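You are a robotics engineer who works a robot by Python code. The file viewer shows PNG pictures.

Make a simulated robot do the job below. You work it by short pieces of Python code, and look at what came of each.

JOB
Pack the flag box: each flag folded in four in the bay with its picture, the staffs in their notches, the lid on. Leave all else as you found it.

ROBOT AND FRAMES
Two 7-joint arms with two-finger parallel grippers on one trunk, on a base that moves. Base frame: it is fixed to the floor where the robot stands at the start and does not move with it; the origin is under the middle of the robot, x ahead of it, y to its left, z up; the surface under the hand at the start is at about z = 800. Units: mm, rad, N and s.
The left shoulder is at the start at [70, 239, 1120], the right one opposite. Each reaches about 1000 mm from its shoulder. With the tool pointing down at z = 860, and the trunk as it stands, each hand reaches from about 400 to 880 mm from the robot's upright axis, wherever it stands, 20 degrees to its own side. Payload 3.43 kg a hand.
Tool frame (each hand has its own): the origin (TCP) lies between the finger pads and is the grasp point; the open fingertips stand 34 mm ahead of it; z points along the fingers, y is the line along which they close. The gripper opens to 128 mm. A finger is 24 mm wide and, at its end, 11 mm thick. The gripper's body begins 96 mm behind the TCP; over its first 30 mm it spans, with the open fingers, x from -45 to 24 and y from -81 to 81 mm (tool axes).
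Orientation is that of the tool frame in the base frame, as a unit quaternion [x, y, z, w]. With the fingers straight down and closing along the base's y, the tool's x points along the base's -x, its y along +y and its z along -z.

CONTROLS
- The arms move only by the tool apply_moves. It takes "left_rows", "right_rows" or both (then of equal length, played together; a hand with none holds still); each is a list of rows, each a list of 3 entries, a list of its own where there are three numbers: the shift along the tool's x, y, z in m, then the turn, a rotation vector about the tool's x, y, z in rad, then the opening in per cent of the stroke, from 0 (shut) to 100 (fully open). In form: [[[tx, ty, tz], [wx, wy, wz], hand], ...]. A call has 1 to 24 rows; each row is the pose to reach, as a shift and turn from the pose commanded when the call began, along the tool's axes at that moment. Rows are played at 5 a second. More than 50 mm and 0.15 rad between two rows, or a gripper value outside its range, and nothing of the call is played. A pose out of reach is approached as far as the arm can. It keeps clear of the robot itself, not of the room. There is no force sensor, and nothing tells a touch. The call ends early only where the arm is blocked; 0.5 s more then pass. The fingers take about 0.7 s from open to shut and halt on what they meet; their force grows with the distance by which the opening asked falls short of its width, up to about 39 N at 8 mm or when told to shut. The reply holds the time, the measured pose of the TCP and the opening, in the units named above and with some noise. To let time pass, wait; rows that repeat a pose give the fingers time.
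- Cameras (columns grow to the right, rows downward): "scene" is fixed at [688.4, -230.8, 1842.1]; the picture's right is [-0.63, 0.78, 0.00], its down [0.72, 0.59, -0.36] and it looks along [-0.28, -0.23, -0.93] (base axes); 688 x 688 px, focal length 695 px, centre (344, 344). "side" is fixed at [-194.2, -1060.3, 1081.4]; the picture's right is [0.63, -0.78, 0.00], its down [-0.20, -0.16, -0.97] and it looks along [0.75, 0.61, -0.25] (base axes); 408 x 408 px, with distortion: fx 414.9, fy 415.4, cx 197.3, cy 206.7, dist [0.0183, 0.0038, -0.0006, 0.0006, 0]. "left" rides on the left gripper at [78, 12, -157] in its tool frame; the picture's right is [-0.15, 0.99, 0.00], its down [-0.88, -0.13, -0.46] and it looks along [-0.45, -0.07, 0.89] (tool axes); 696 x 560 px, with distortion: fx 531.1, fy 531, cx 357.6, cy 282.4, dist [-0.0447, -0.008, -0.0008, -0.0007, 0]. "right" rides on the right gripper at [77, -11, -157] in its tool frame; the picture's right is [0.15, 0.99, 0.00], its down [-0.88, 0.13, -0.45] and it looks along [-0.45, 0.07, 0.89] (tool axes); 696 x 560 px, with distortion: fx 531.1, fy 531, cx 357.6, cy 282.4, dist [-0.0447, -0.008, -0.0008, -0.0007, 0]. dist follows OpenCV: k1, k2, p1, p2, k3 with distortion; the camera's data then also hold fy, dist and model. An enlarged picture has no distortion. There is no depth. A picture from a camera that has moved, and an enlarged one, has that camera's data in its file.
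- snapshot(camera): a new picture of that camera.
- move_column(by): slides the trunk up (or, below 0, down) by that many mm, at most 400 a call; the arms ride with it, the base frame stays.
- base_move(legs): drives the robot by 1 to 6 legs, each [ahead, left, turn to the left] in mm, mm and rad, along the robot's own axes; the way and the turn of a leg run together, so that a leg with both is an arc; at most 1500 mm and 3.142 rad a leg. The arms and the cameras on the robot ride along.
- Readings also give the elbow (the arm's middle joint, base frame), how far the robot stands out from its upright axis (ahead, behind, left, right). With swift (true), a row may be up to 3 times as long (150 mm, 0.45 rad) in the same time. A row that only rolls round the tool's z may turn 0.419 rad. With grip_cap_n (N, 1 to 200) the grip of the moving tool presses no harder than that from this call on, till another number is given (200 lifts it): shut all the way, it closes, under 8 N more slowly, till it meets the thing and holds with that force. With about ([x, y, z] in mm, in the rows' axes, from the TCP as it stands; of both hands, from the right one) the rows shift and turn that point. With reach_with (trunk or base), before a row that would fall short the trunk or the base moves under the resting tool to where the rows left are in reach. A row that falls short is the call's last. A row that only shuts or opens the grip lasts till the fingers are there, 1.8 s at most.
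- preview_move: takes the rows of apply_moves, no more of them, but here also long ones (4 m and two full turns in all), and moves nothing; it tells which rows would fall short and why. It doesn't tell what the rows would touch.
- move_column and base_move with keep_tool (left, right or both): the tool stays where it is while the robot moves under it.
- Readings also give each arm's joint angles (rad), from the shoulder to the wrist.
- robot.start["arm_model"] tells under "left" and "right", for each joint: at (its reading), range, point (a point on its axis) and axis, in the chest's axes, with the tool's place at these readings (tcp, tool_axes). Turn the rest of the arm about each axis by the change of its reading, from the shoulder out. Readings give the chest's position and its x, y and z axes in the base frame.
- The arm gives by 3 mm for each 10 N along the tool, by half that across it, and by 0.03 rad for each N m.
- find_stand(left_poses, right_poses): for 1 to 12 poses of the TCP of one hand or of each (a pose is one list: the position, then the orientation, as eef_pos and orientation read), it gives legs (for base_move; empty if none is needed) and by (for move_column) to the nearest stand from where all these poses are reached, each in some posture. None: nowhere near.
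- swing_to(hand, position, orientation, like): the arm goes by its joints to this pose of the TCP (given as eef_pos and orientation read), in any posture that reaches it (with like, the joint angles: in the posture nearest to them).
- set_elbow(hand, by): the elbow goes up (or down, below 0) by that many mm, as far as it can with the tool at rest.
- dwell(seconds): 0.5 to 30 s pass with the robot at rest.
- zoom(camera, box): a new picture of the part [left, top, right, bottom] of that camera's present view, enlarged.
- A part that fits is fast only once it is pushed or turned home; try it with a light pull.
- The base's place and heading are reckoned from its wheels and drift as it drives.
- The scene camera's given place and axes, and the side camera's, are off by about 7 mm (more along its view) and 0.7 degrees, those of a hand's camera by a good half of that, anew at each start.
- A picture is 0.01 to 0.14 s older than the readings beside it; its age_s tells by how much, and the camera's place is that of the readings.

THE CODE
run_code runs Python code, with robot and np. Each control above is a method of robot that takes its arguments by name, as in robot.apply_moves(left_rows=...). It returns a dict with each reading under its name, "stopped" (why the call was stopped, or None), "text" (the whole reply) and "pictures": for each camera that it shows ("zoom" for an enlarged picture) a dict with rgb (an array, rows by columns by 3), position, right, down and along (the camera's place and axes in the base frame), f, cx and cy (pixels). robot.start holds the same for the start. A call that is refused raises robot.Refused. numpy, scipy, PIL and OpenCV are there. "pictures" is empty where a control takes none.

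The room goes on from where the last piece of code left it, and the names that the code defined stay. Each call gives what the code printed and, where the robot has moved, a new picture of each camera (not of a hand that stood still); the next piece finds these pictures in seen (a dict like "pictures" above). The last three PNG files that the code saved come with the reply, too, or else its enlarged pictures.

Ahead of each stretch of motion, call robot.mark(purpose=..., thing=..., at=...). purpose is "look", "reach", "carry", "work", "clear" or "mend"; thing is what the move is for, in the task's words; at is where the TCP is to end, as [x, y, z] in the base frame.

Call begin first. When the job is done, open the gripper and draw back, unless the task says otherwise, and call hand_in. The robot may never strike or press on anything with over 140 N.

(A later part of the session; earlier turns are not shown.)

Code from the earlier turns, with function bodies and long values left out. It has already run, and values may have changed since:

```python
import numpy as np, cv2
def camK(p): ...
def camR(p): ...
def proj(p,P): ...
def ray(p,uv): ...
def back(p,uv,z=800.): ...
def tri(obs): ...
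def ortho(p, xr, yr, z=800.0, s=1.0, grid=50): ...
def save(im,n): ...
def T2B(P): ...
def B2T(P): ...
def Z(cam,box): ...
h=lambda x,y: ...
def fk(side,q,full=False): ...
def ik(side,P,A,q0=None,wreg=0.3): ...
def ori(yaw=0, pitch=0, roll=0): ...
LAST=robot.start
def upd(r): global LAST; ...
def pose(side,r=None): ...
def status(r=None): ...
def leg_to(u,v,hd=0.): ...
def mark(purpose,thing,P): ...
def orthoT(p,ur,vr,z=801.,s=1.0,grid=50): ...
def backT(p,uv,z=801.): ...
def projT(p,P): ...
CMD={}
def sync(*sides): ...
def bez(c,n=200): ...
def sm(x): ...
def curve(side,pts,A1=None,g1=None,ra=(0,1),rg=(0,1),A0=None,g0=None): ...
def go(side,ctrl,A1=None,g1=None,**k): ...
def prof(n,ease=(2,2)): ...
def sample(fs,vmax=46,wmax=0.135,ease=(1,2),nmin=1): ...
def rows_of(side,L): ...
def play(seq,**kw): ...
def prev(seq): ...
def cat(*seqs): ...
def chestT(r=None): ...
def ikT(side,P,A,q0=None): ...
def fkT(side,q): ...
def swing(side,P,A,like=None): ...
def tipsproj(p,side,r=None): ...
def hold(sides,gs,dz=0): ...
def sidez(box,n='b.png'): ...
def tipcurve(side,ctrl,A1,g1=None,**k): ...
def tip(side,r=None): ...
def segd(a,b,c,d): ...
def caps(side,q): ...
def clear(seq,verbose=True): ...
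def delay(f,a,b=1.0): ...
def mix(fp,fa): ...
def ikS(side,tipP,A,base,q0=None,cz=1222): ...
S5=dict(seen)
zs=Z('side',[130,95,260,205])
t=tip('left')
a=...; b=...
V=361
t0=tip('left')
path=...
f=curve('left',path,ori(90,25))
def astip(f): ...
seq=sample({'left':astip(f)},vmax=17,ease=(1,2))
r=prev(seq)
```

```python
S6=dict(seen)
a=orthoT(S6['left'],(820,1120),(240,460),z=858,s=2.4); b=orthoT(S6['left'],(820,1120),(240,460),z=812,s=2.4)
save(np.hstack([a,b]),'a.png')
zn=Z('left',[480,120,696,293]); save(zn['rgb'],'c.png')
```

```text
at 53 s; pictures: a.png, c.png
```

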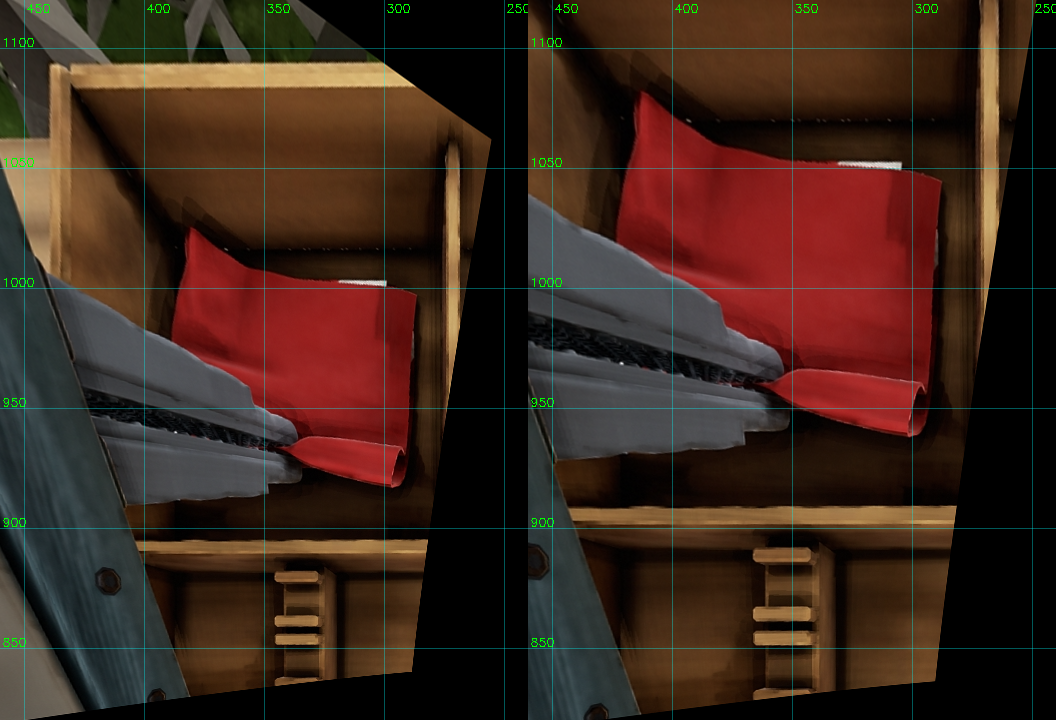

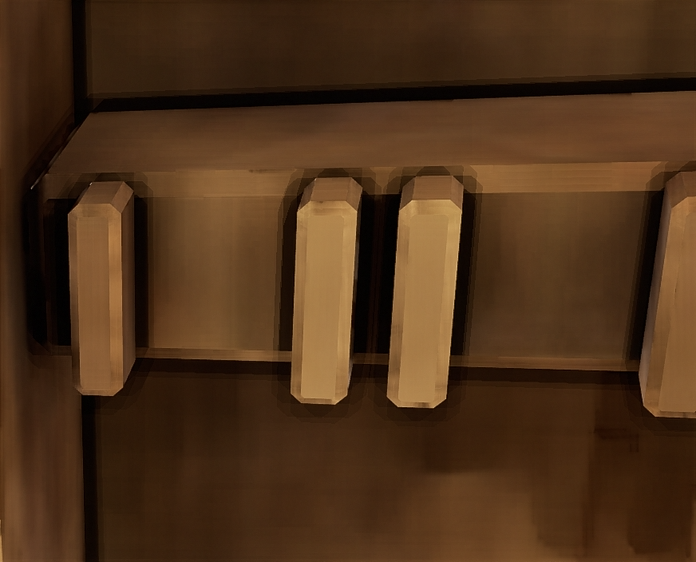

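```python
def tiprows(L): return [(np.array(p,float)-34*A[:,2],A,g) for p,A,g in L]
A=CMD['left'][1]; V=361
seq={'left':tiprows([([940,V,833],A,14),([935,V,839],A,16),([927,V,852],A,16),([919,V,871],A,17),([912,V-3,897],ori(90,20),20),([903,V-8,925],ori(90,14),24)])}
mark('clear','diver flag',seq['left'][-1][0])
play(seq); status()
p=LAST['pictures']['left']
save(orthoT(p,(820,1120),(240,460),z=815,s=2.4),'a.png')
```

```text
left [893.89 353.16 957.7 ] z [ 0.24 -0.   -0.97] y [-0.97 -0.   -0.24] grip 24.3 q [1.456, 0.421, -1.477, 1.393, -1.888, 1.452, -0.595]
right [ 579.19  -15.43 1000.1 ] z [-0. -0. -1.] y [-0.  1. -0.] grip 55.6 q [1.604, 0.955, -1.578, 2.363, -1.545, 1.573, -1.737]
base [142.26 229.08] 0.09735021038481084 chest 1227.1 stopped None t 54.6
Traceback (most recent call last):
  File "code29", line 7, in <module>
    p=LAST['pictures']['left']
      ~~~~~~~~~~~~~~~~^^^^^^^^
KeyError: 'left'
at 55 s; pictures: scene, left, side
```

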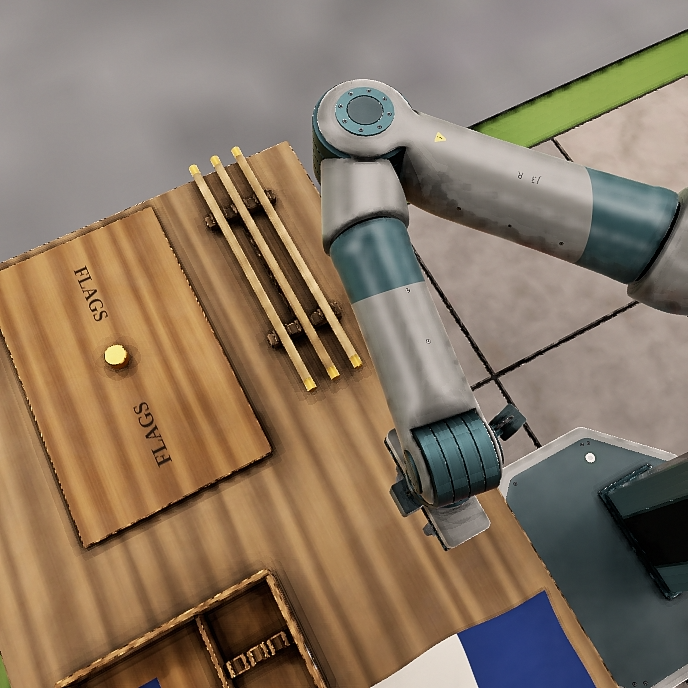

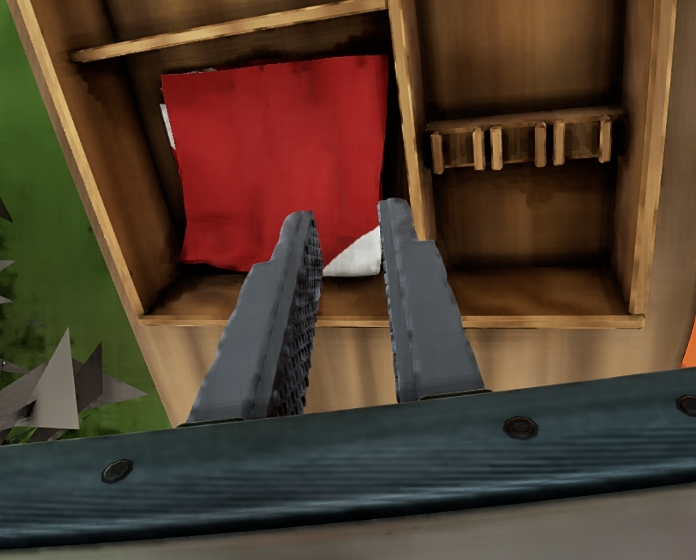

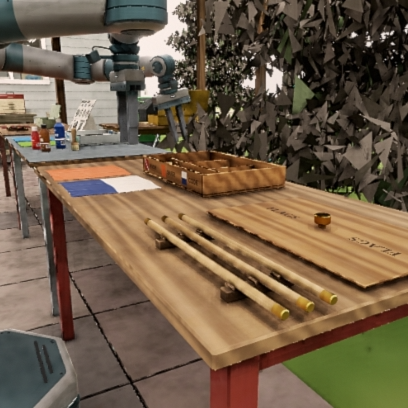

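```python
S7=dict(seen); zn7=Z('left',[400,70,660,200])
save(orthoT(S7['left'],(760,1120),(240,460),z=815,s=2.2),'a.png')
sync()
PL=np.array([480,272,895.]); PR=np.array([722,270,895.])
seq=sample({'left':go('left',[[760,400,985],[520,330,960],PL],ori(),56,ra=(0,0.92)),'right':delay(go('right',[[700,40,1000],[730,230,960],PR],ori(),56),0.3)},ease=(1,2))
clear(seq); r=prev(seq)
```

```text
clearance,ik err [(270, 0), (249, 0), (231, 0), (216, 0), (193, 0), (164, 0), (147, 0), (97, 0), (60, 0), (50, 0), (52, 0), (48, 0), (69, 0), (76, 0), (80, 0)]
{'left': array([ 1.35,  0.34, -1.7 ,  2.41, -1.86,  1.6 , -1.06]), 'right': array([ 1.45,  0.18, -1.66,  1.58, -1.7 ,  1.46, -1.73])}
15 rows; every row is in reach
at 55 s; pictures: scene, side, a.png
```

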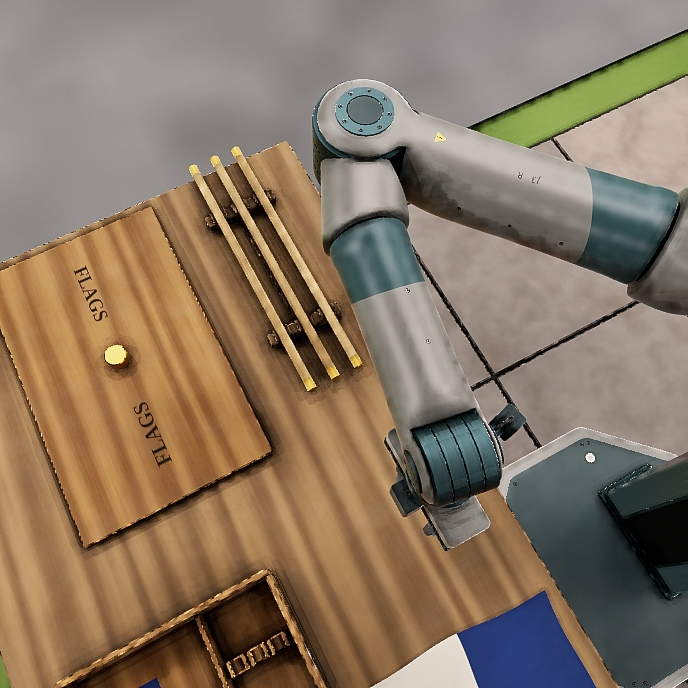

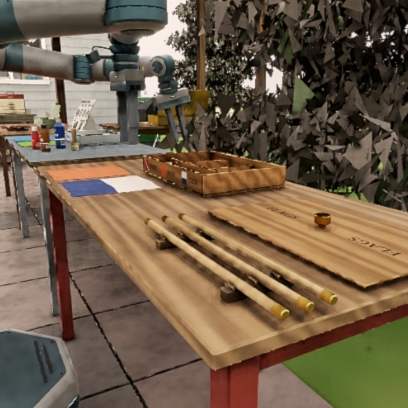

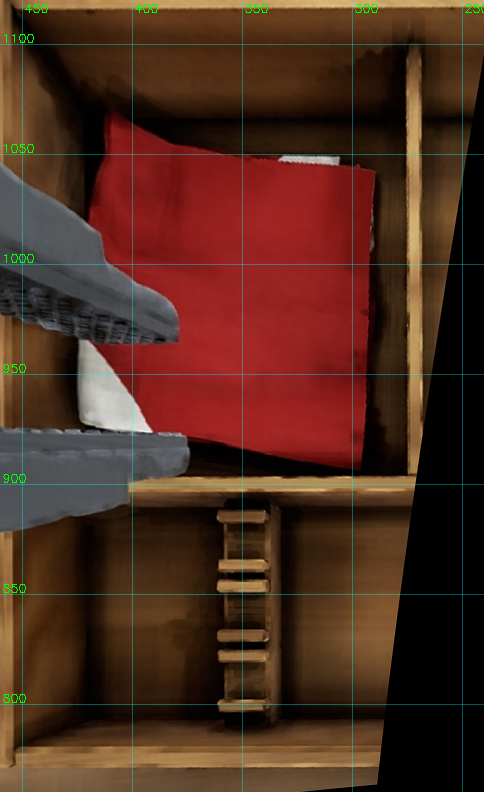

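```python
mark('reach','code flag',[480,272,833])
play(seq); status()
def snap(c): return robot.snapshot(camera=c)['pictures'][c]
pl,pr=snap('left'),snap('right')
save(np.hstack([orthoT(pl,(430,780),(130,410),s=2.0),orthoT(pr,(430,780),(130,410),s=2.0)]),'a.png')
```

```text
left [482.26 270.33 897.3 ] z [-0.01  0.   -1.  ] y [-0.  1.  0.] grip 56.2 q [1.361, 0.342, -1.688, 2.414, -1.838, 1.595, -1.058]
right [722.43 269.04 893.  ] z [-0. -0. -1.] y [-0.  1. -0.] grip 55.6 q [1.449, 0.183, -1.653, 1.593, -1.696, 1.47, -1.723]
base [142.26 229.08] 0.09735021038481084 chest 1225.1 stopped None t 59.0
at 59 s; pictures: scene, right, left, side, a.png
```

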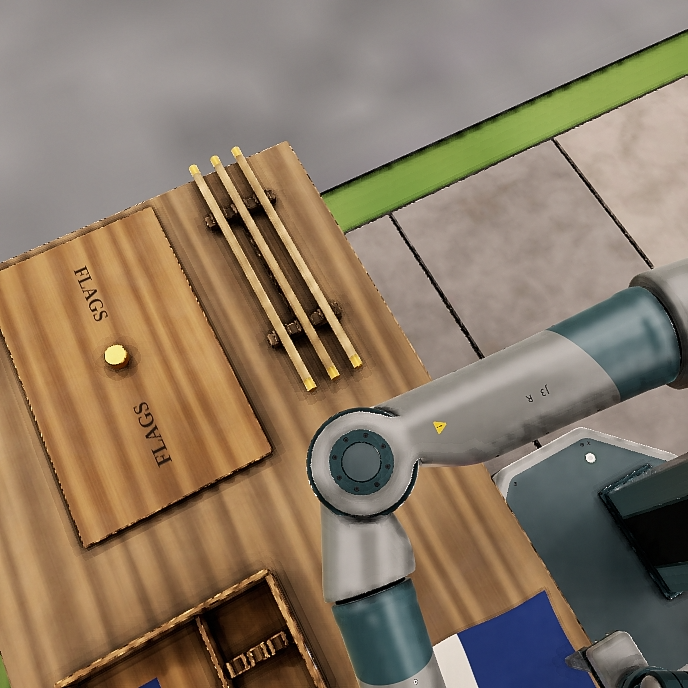

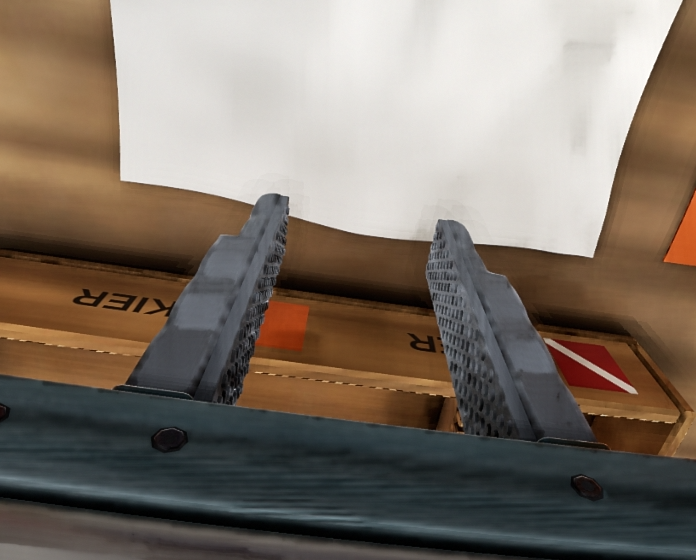

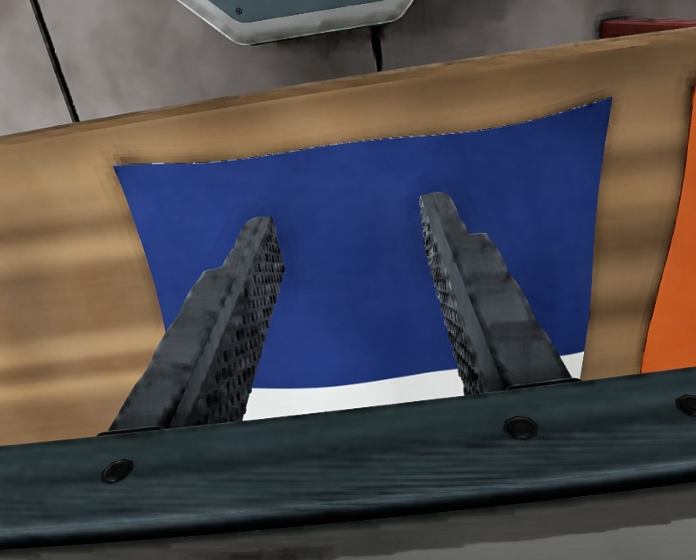

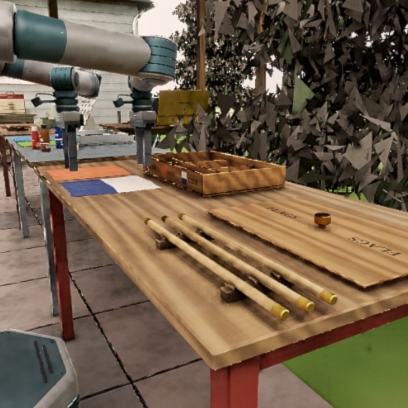

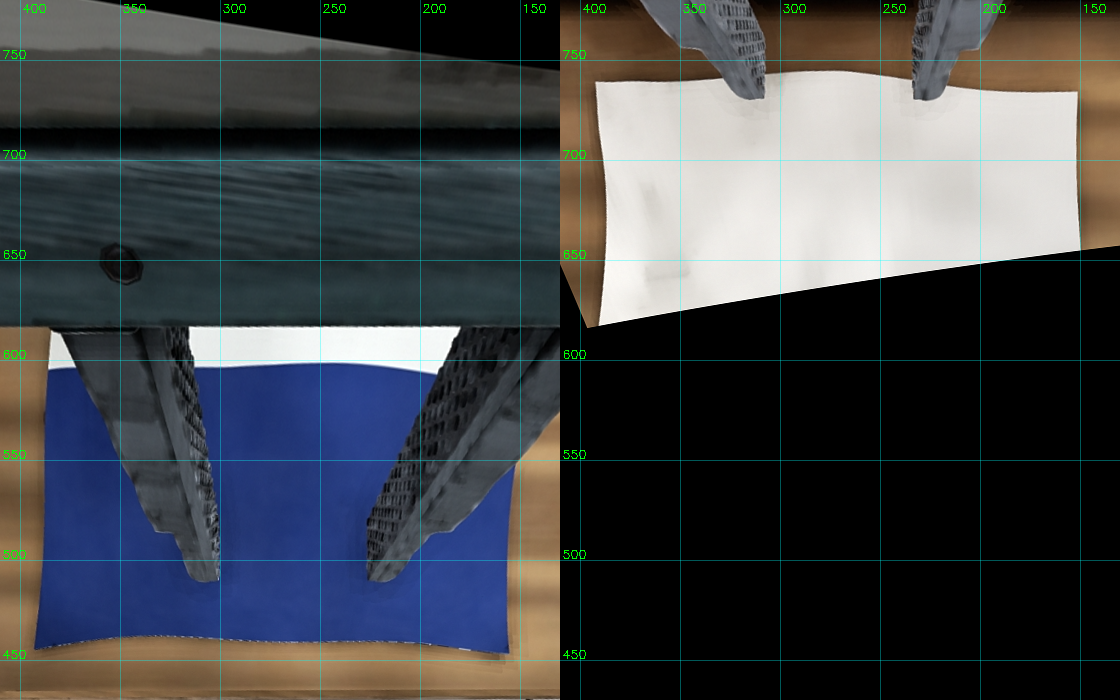

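```python
def pinch2(PL,PR,thing):
    sync()
    PL=np.array(PL,float); PR=np.array(PR,float)
    mark('reach',thing,PL)
    play(sample({'left':go('left',[PL+[0,0,30],PL],ori(),56),'right':go('right',[PR+[0,0,30],PR],ori(),56)},vmax=22,ease=(0,3))); status()
    mark('work',thing,PL+[0,0,108])
    play(hold(('left','right'),[0])); status()
    if min(LAST['left_grip_width'],LAST['right_grip_width'])<1.0 or max(LAST['left_grip_width'],LAST['right_grip_width'])>12: print('check the pinch'); return
    play(sample({s:go(s,[CMD[s][0]+[0,0,108]]) for s in ('left','right')},vmax=25,ease=(2,2))); status()
pinch2([480,278.5,832.5],[724,274.5,833],'code flag')
sidez([50,105,180,215]);
```

```text
left [480.63 280.26 835.  ] z [-0. -0. -1.] y [-0.  1. -0.] grip 56.2 q [1.255, 0.374, -1.789, 2.372, -2.018, 1.56, -1.107]
right [722.86 273.77 836.2 ] z [ 0.  0. -1.] y [0. 1. 0.] grip 55.6 q [1.368, 0.159, -1.7, 1.531, -1.773, 1.401, -1.731]
base [142.26 229.08] 0.09735021038481084 chest 1225.5 stopped None t 60.4
left [480.6  279.82 834.9 ] z [ 0. -0. -1.] y [-0.  1. -0.] grip 6.8 q [1.255, 0.374, -1.787, 2.372, -2.018, 1.559, -1.11]
right [722.84 273.54 836.5 ] z [ 0.  0. -1.] y [0. 1. 0.] grip 2.7 q [1.37, 0.159, -1.698, 1.531, -1.77, 1.401, -1.737]
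base [142.26 229.08] 0.09735021038481084 chest 1225.2 stopped None t 62.2
left [478.97 281.41 939.  ] z [-0. -0. -1.] y [-0.  1. -0.] grip 6.6 q [1.433, 0.354, -1.621, 2.471, -1.733, 1.611, -1.025]
right [720.49 273.22 943.1 ] z [ 0. -0. -1.] y [ 0.01  1.   -0.  ] grip 2.5 q [1.51, 0.18, -1.609, 1.616, -1.641, 1.522, -1.698]
base [142.26 229.08] 0.09735021038481084 chest 1226.0 stopped None t 64.1
at 64 s; pictures: scene, right, left, side, b.png
```

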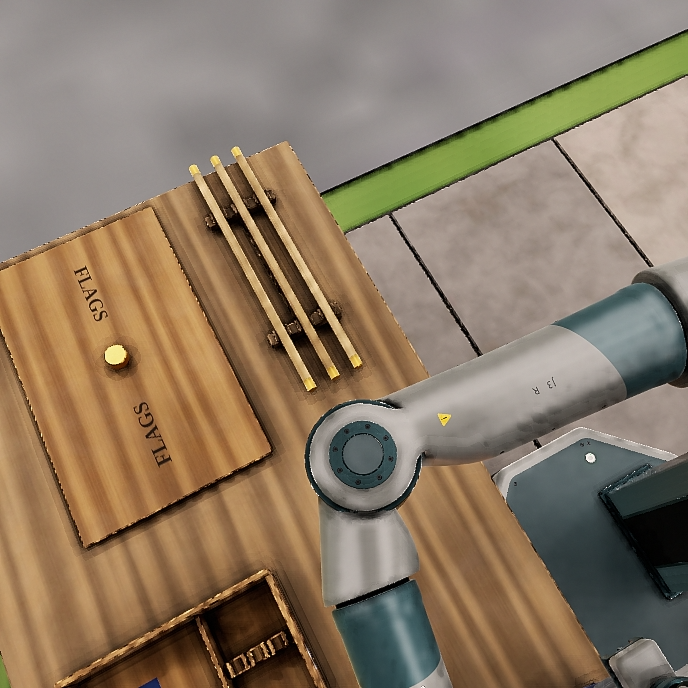

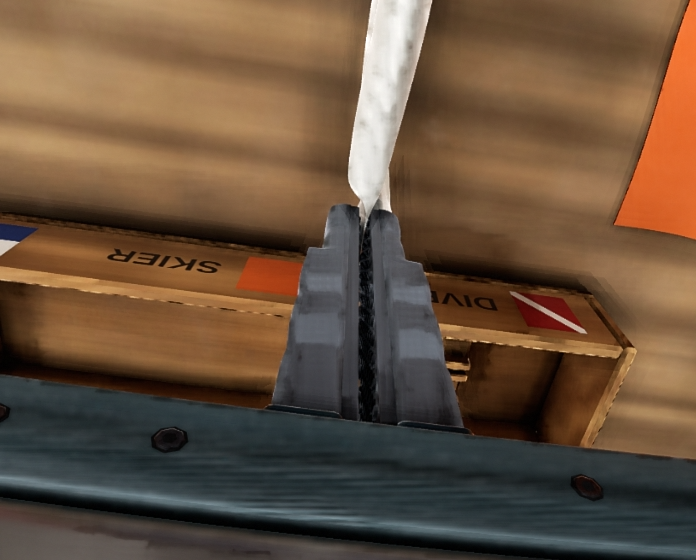

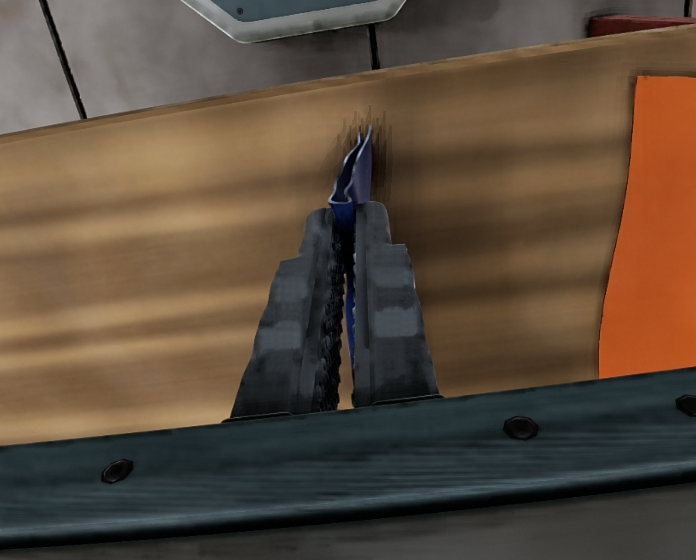

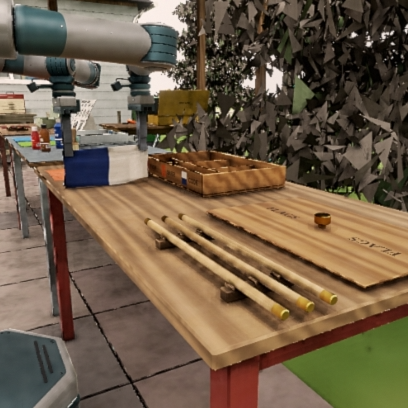

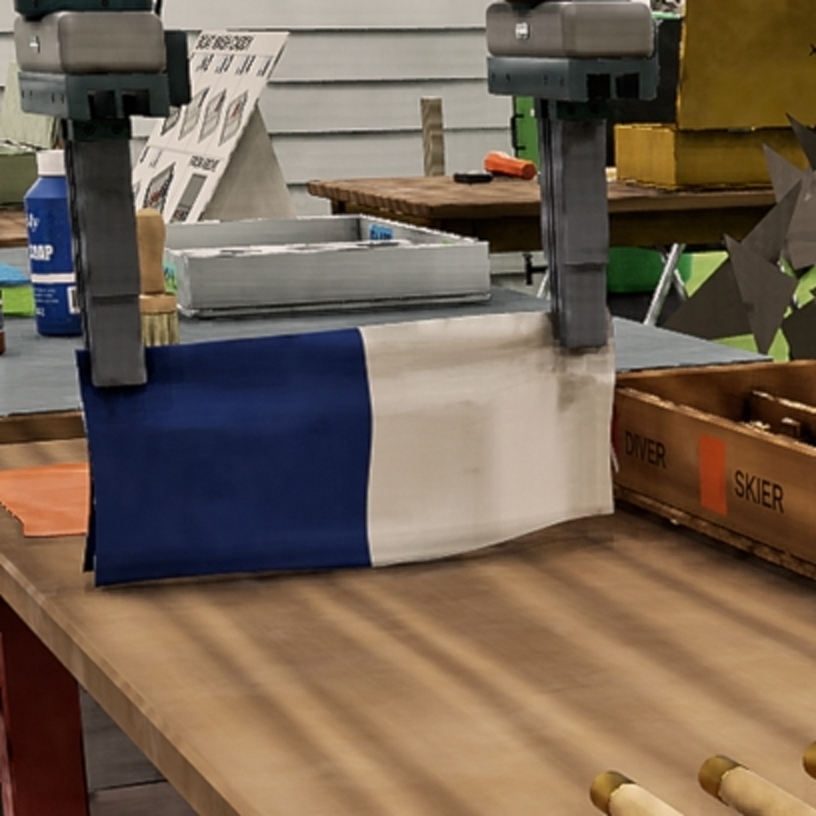

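```python
def laydown(sg,thing):
    sync()
    fs={}
    for s in ('left','right'):
        t0=CMD[s][0]+34*CMD[s][1][:,2]
        fs[s]=tipcurve(s,[[t0[0],t0[1]+sg*35,882],[t0[0],t0[1]+sg*78,852],[t0[0]+1,t0[1]+sg*102,817]],ori(0,0,-35*sg),ra=(0.1,1))
    seq=sample(fs,vmax=16,ease=(1,2))
    rel={}
    for s in ('left','right'):
        P,A,_=seq[s][-1]
        rel[s]=[(P+[0,0,1],A,16),(P+[0,8*sg,5],A,20),(P+[0,20*sg,14],A,20),(P+[0,29*sg,30],ori(0,0,-29*sg),22),(P+[0,28*sg,52],ori(0,0,-22*sg),24)]
    r=prev(cat(seq,rel))
    if 'short' in r['text']: return
    mark('work',thing,seq['left'][-1][0]); play(seq); status()
    mark('clear',thing,rel['left'][-1][0]); play(rel); status()
laydown(-1,'code flag')
pl,pr=snap('left'),snap('right')
save(np.hstack([orthoT(pl,(430,780),(110,330),z=803,s=2.0),orthoT(pr,(430,780),(110,330),z=803,s=2.0)]),'a.png')
```

```text
17 rows; every row is in reach
left [482.07 159.74 845.1 ] z [ 0.    0.57 -0.82] y [-0.    0.82  0.57] grip 6.5 q [1.429, -0.295, -1.984, 1.744, -1.487, 1.768, -1.061]
right [722.05 150.04 844.  ] z [-0.    0.57 -0.82] y [-0.    0.82  0.57] grip 2.5 q [1.134, 0.691, -1.45, 1.765, -1.592, 0.956, -2.196]
base [142.26 229.08] 0.09735021038481084 chest 1227.1 stopped None t 69.2
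left [479.89 129.72 897.9 ] z [ 0.01  0.38 -0.93] y [-0.    0.93  0.38] grip 24.3 q [1.506, -0.232, -1.826, 1.874, -1.51, 1.698, -1.021]
right [725.81 123.45 896.5 ] z [-0.01  0.38 -0.92] y [0.   0.92 0.38] grip 24.4 q [1.299, 0.682, -1.485, 1.829, -1.623, 1.192, -2.037]
base [142.26 229.08] 0.09735021038481084 chest 1227.1 stopped None t 76.0
at 76 s; pictures: scene, right, left, side, a.png
```

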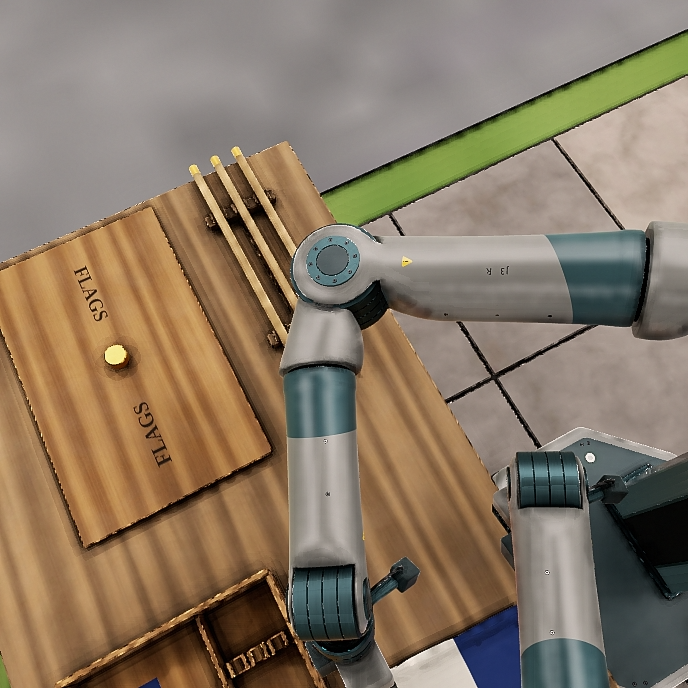

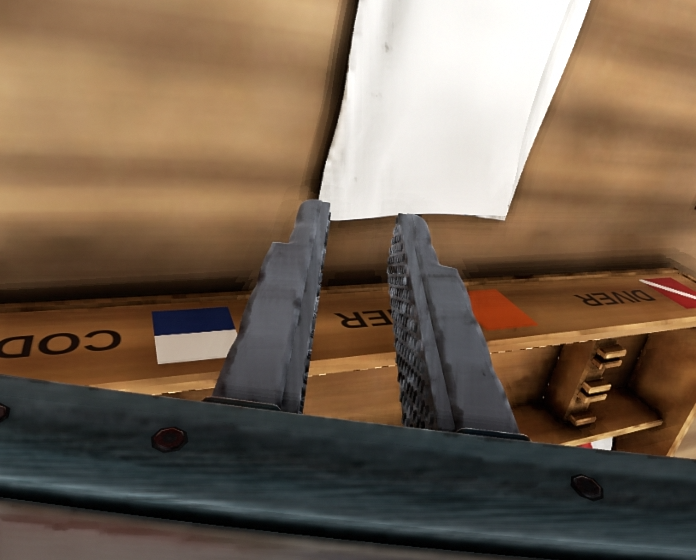

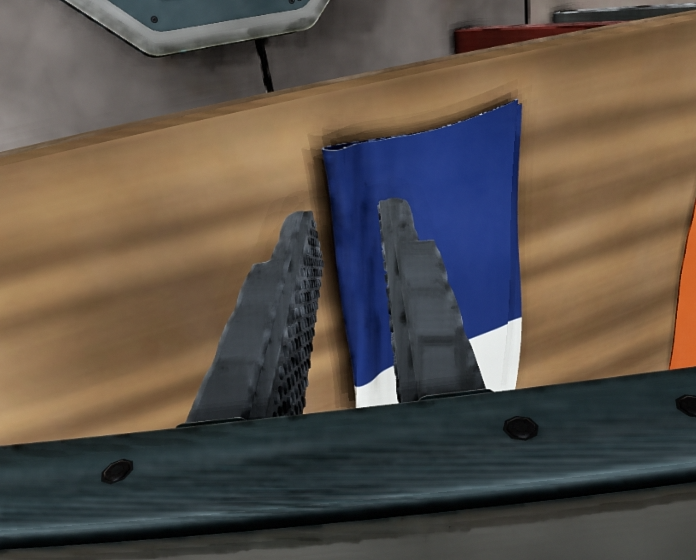

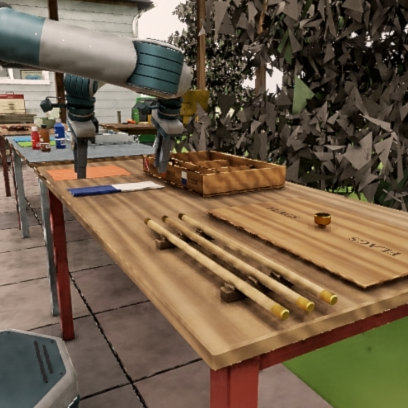

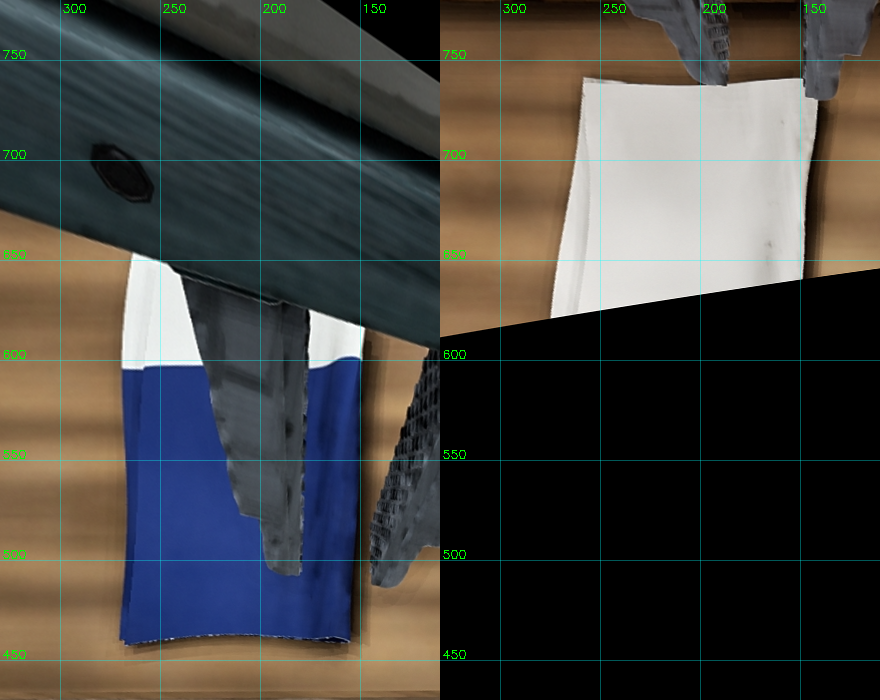

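```python
def to_mid(U,V,thing):
    sync(); b=B2T([*LAST['robot x, y, heading'][:2],0]); pl_=CMD['left'][0]; pr_=CMD['right'][0]
    fr=go('right',[[735,pr_[1]+18,945],[640,V-5,935],[U,V,885]],ori(-90),64)
    seq=sample({'right':mix(lambda s:fr(s**1.7),fr),'left':delay(go('left',[[480,pl_[1]+52,960],[520,b[1]+113,1000],[573,b[1]+243,1000]],ori(),56,ra=(0,0.6)),0,0.9)},ease=(1,2))
    c=clear(seq); r=prev(seq)
    if 'short' in r['text'] or min(x[0] for x in c)<30: return
    mark('reach',thing,[U,V,834]); play(seq); status()
    save(orthoT(snap('right'),(430,780),(V-110,V+110),z=803,s=2.2),'a.png')
to_mid(600,207,'code flag')
```

```text
clearance,ik err [(85, 0), (80, 0), (73, 0), (67, 0), (61, 0), (56, 0), (53, 0), (50, 0), (50, 0), (54, 0), (64, 0), (75, 0), (74, 0), (76, 0)]
{'left': array([ 1.63,  0.96, -1.62,  2.37, -1.54,  1.55, -1.74]), 'right': array([ 1.3 ,  0.36, -1.56,  2.06, -1.84,  1.61,  0.12])}
14 rows; every row is in reach
left [573.68 473.48 997.2 ] z [-0.01 -0.   -1.  ] y [ 0.01  1.   -0.  ] grip 56.7 q [1.648, 0.958, -1.625, 2.37, -1.532, 1.545, -1.738]
right [597.58 208.56 883.4 ] z [ 0.   -0.01 -1.  ] y [1. 0. 0.] grip 64.2 q [1.321, 0.349, -1.588, 2.075, -1.833, 1.602, 0.152]
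base [142.26 229.08] 0.09735021038481084 chest 1223.6 stopped None t 80.2
at 80 s; pictures: scene, right, left, side, a.png
```

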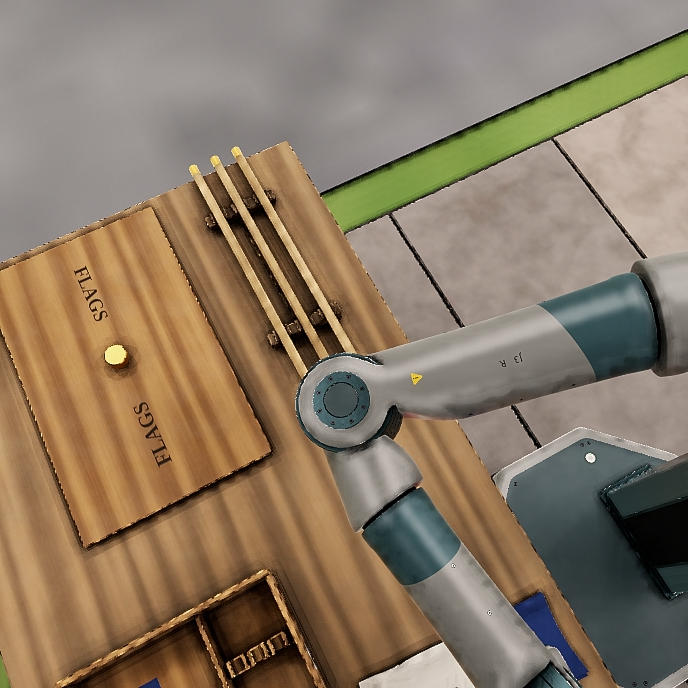

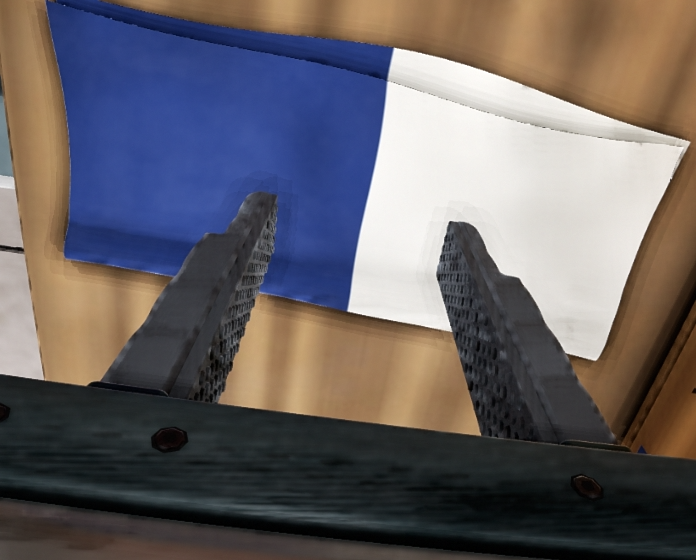

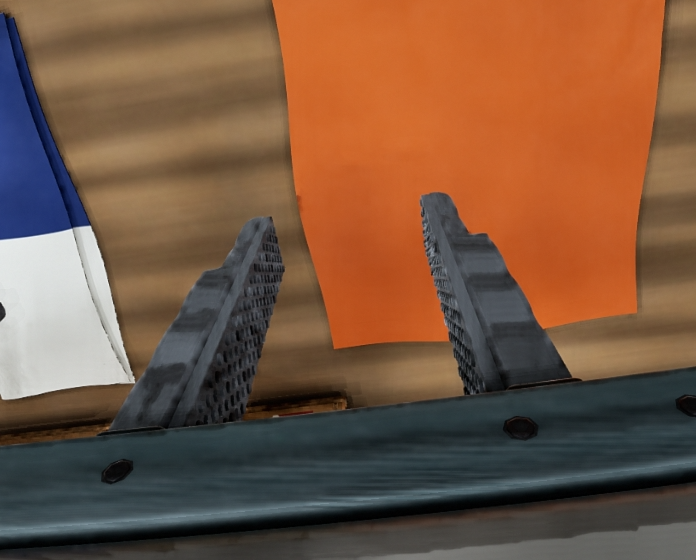

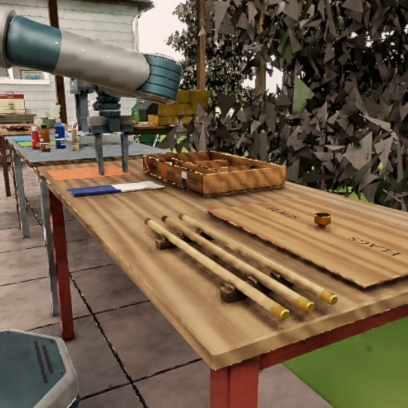

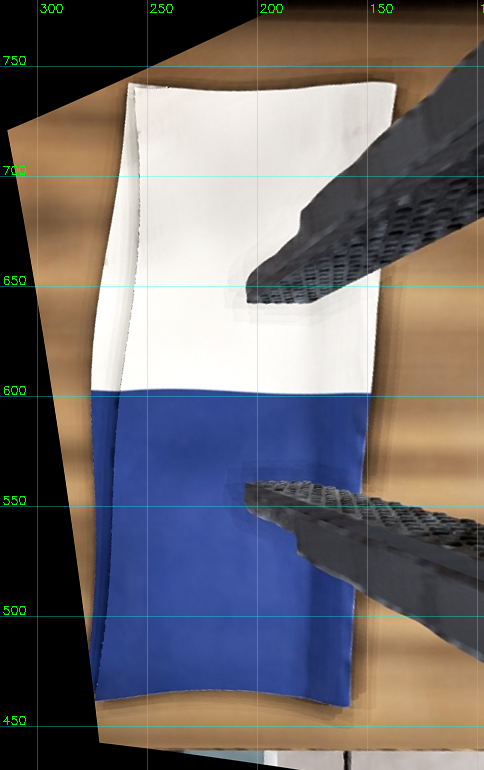

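```python
def pinch1(P,yaw,thing,side='right'):
    sync(side); P=np.array(P,float)
    mark('reach',thing,P)
    play(sample({side:go(side,[P+[0,0,26],P],ori(yaw),64,ra=(0,0.6))},vmax=20,ease=(0,3))); status()
    mark('work',thing,P)
    play(hold((side,),[0])); status()
pinch1([602,207,833.5],-93,'code flag')
z=Z('right',[240,20,480,260]); save(z['rgb'],'c.png')
```

```text
left [573.71 473.39 997.3 ] z [-0.01 -0.   -1.  ] y [ 0.  1. -0.] grip 56.7 q [1.648, 0.958, -1.627, 2.37, -1.532, 1.543, -1.738]
right [601.94 208.2  835.5 ] z [ 0. -0. -1.] y [ 1.   -0.06  0.  ] grip 64.2 q [1.248, 0.354, -1.628, 2.019, -1.922, 1.555, 0.162]
base [142.26 229.08] 0.09735021038481084 chest 1223.7 stopped None t 81.7
left [573.68 473.48 997.6 ] z [-0.01 -0.   -1.  ] y [ 0.01  1.   -0.  ] grip 56.7 q [1.648, 0.958, -1.625, 2.368, -1.532, 1.545, -1.738]
right [601.71 209.3  836.9 ] z [-0. -0. -1.] y [ 1.   -0.06 -0.  ] grip 6.4 q [1.248, 0.354, -1.627, 2.018, -1.92, 1.553, 0.162]
base [142.26 229.08] 0.09735021038481084 chest 1223.0 stopped None t 86.9
at 87 s; pictures: scene, right, side, c.png
```

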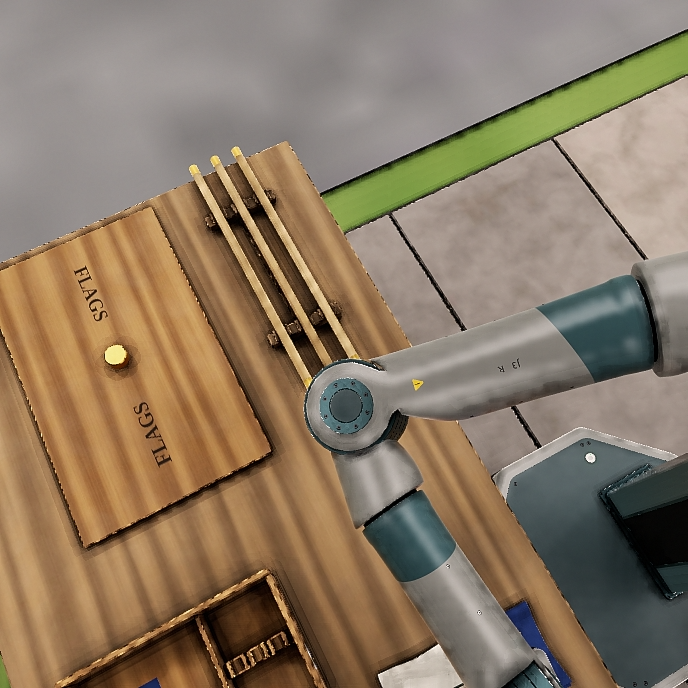

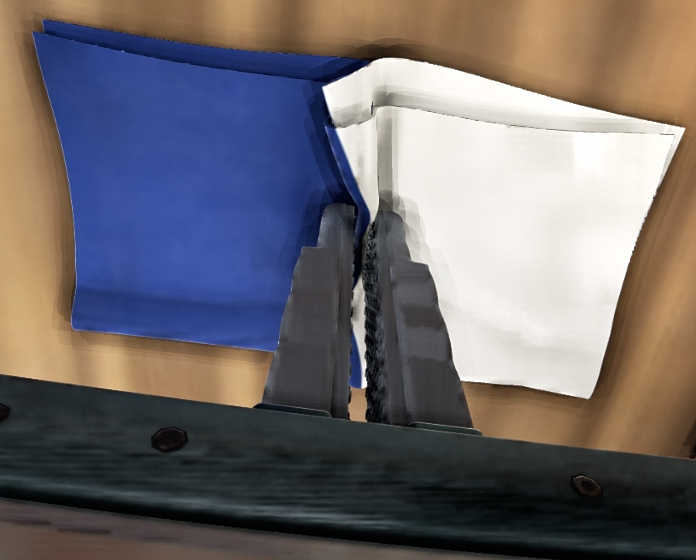

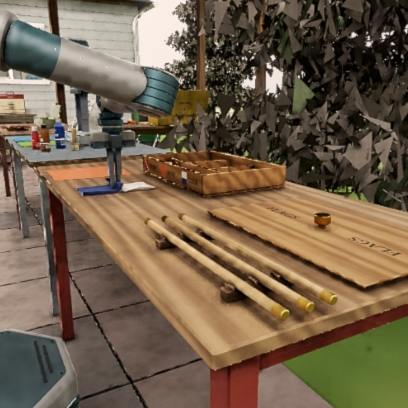

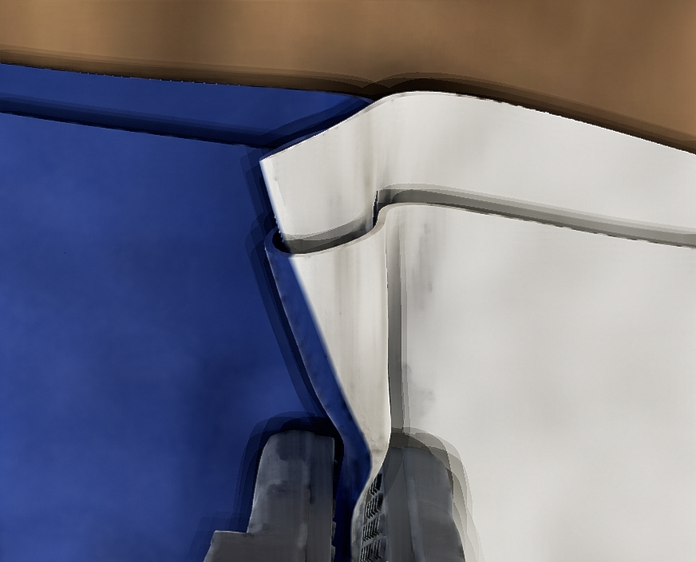

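```python
def carry(V,thing,side='right'):
    t0=CMD[side][0]+34*CMD[side][1][:,2]
    up=bez([t0,t0+[0,0,115]],30)
    arc=bez([t0+[0,0,115],t0+[0,0,215],[680,t0[1]+0.3*(V-t0[1]),1025],[860,V,1020],[1000,V,1003]],150)
    f=astip(curve(side,np.vstack([up,arc[1:]]),ori(-90,25),ra=(0.4,1)))
    seq=sample({side:f},vmax=34,ease=(3,3))
    print([tuple(int(x) for x in (P+34*A[:,2])) for P,A,g in seq[side]])
    r=prev(seq)
    if 'short' in r['text']: return
    mark('carry',thing,seq[side][-1][0]); play(seq); status(); print(tip(side))
carry(37,'code flag')
zs=sidez([170,95,300,205]); pr=snap('right')
save(np.hstack([orthoT(pr,(820,1120),(-70,150),z=858,s=2.4),orthoT(pr,(820,1120),(-70,150),z=808,s=2.4)]),'a.png')
```

```text
[(602, 207, 807), (602, 207, 824), (602, 207, 849), (602, 207, 883), (602, 206, 917), (606, 203, 950), (623, 193, 977), (647, 178, 994), (674, 161, 1004), (703, 144, 1010), (732, 128, 1013), (762, 112, 1015), (792, 97, 1016), (822, 83, 1016), (853, 70, 1014), (885, 58, 1013), (917, 49, 1011), (950, 41, 1008), (974, 38, 1005), (991, 37, 1003), (1000, 37, 1003)]
21 rows; every row is in reach
left [573.87 473.02 997.6 ] z [-0.01 -0.   -1.  ] y [ 0.01  1.   -0.  ] grip 56.7 q [1.651, 0.96, -1.623, 2.372, -1.529, 1.546, -1.737]
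right [ 985.45   35.19 1032.4 ] z [ 0.42  0.   -0.91] y [ 0.91 -0.    0.42] grip 3.2 q [1.536, 0.447, -1.417, 1.199, -1.948, 1.365, -0.806]
base [142.26 229.08] 0.09735021038481084 chest 1223.2 stopped None t 91.8
[ 999.7    35.22 1001.53]
at 92 s; pictures: scene, right, side, b.png, a.png
```

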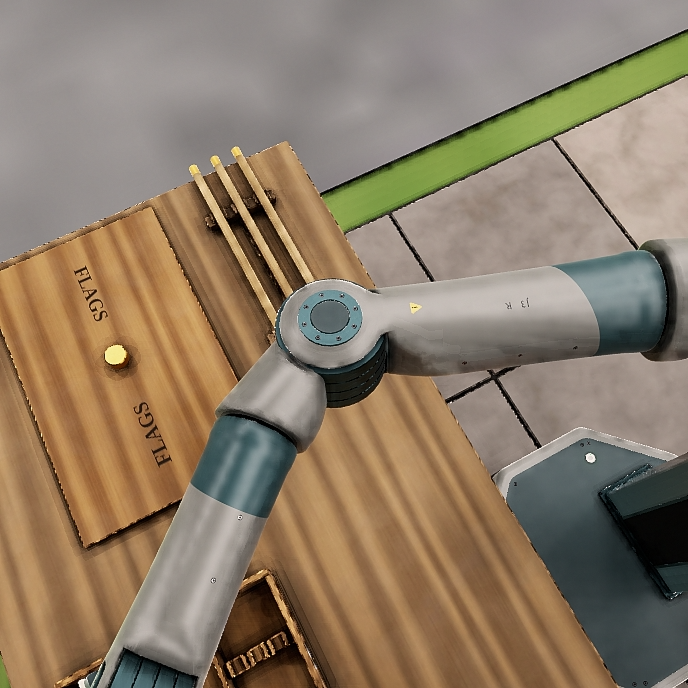

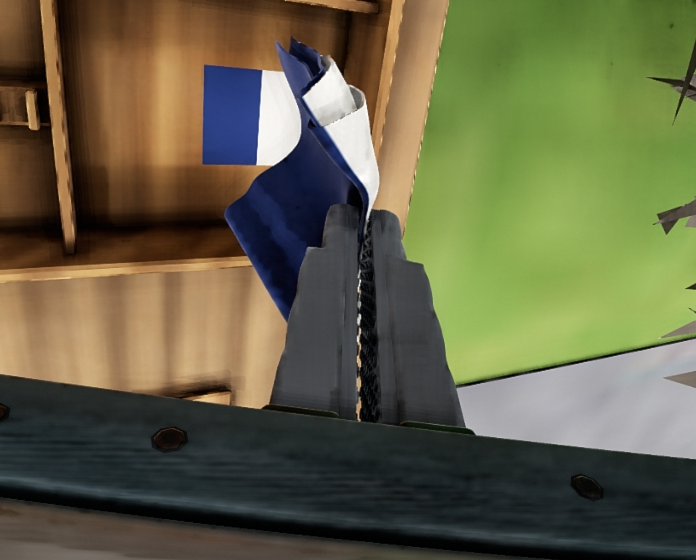

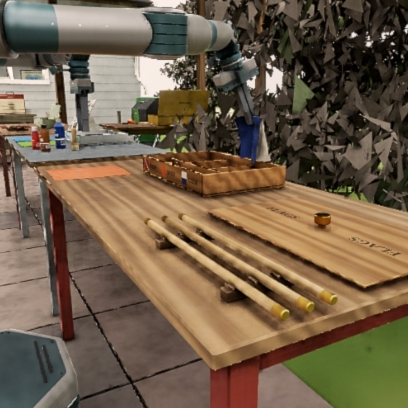

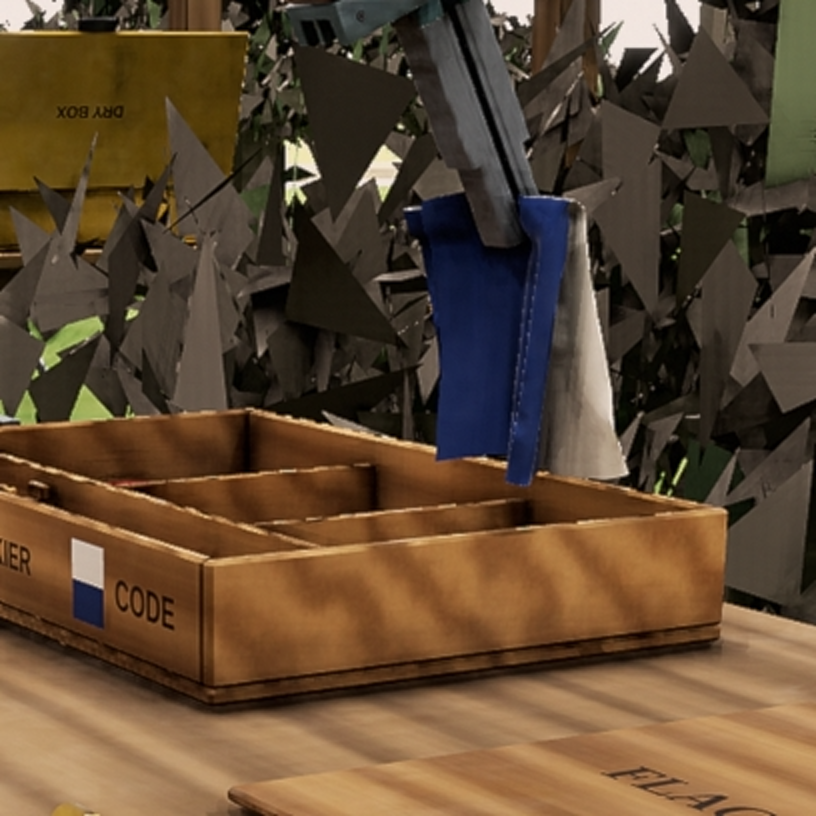

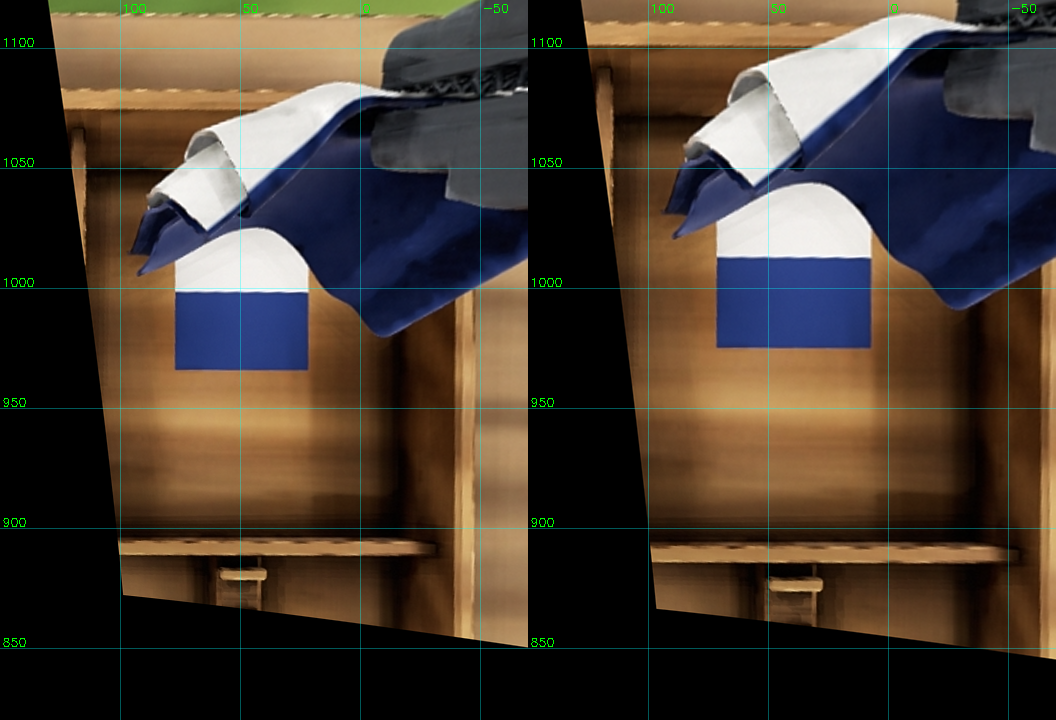

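```python
S8=dict(seen); t=tip('right')
for n,a,b in [('blue fold corner',(520,485),(225,214)),('blue free corner',(438,461),(277,42)),('ridge free end',(405,210),(304,95))]:
    X,r=tri([(zs,h(*a)),(S8['right'],b)]); print(n,B2T(X),B2T(X)-t,np.array(r))
print(backT(S8['right'],[(225,214),(277,42),(292,38)],890)-t)
def backV(p,uv,v):
    o=B2T(p['position']); d=B2T(ray(p,[uv])[0]); return o+d*(v-o[1])/d[1]
for v in (-20,0,20): print(backV(zs,h(626,476),v)-t,backV(zs,h(520,485),v)-t, backV(zs,h(510,246),35)-t)
```

```text
blue fold corner [981.74  -5.09 884.42] [ -17.97  -40.31 -117.12] [8.54 8.54]
blue free corner [1002.5    91.75  884.58] [   2.79   56.53 -116.96] [4.94 4.94]
ridge free end [ 972.5    85.31 1014.83] [-27.21  50.09  13.3 ] [6.3 6.3]
[[ -26.66  -32.61 -111.53]
 [  -3.37   59.46 -111.53]
 [   4.36   62.18 -111.53]]
[  45.85  -55.22 -112.08] [ -19.07  -55.22 -111.94] [ 9.9  -0.22 -0.82]
[  61.7   -35.22 -115.8 ] [  -4.48  -35.22 -115.65] [ 9.9  -0.22 -0.82]
[  77.55  -15.22 -119.51] [  10.11  -15.22 -119.36] [ 9.9  -0.22 -0.82]
at 92 s; pictures: none, as the robot has not moved
```

```python
def lay_in_bay(V,thing,side='right',ufar=1047,uend=941):
    sync(side); t0=tip(side)
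    path=np.vstack([bez([t0,[1008,V,975],[ufar+4,V,962],[ufar,V,928]],60),bez([[ufar,V,928],[ufar-2,V,912],[995,V,893],[uend,V,833]],60)[1:]])
    seq=sample({side:astip(curve(side,path,ori(-90,25)))},vmax=17,ease=(1,2))
    r=prev(seq)
    if 'short' in r['text']: return
    mark('carry',thing,seq[side][-1][0]); play(seq); status(); print(tip(side))
    p=snap(side); save(np.hstack([orthoT(p,(820,1120),(V-105,V+115),z=858,s=2.4),orthoT(p,(820,1120),(V-105,V+115),z=812,s=2.4)]),'a.png')
lay_in_bay(36,'code flag')
```

```text
16 rows; every row is in reach
left [574.4  472.26 998.  ] z [-0.01 -0.   -1.  ] y [ 0.01  1.   -0.  ] grip 56.7 q [1.651, 0.96, -1.623, 2.372, -1.529, 1.546, -1.737]
right [927.59  36.12 864.  ] z [ 0.43  0.   -0.9 ] y [ 0.9  -0.01  0.43] grip 3.2 q [1.306, 0.534, -1.504, 1.41, -2.147, 1.196, -0.599]
base [142.26 229.08] 0.09735021038481084 chest 1223.2 stopped None t 97.0
[942.07  36.14 833.24]
at 97 s; pictures: scene, right, side, a.png
```

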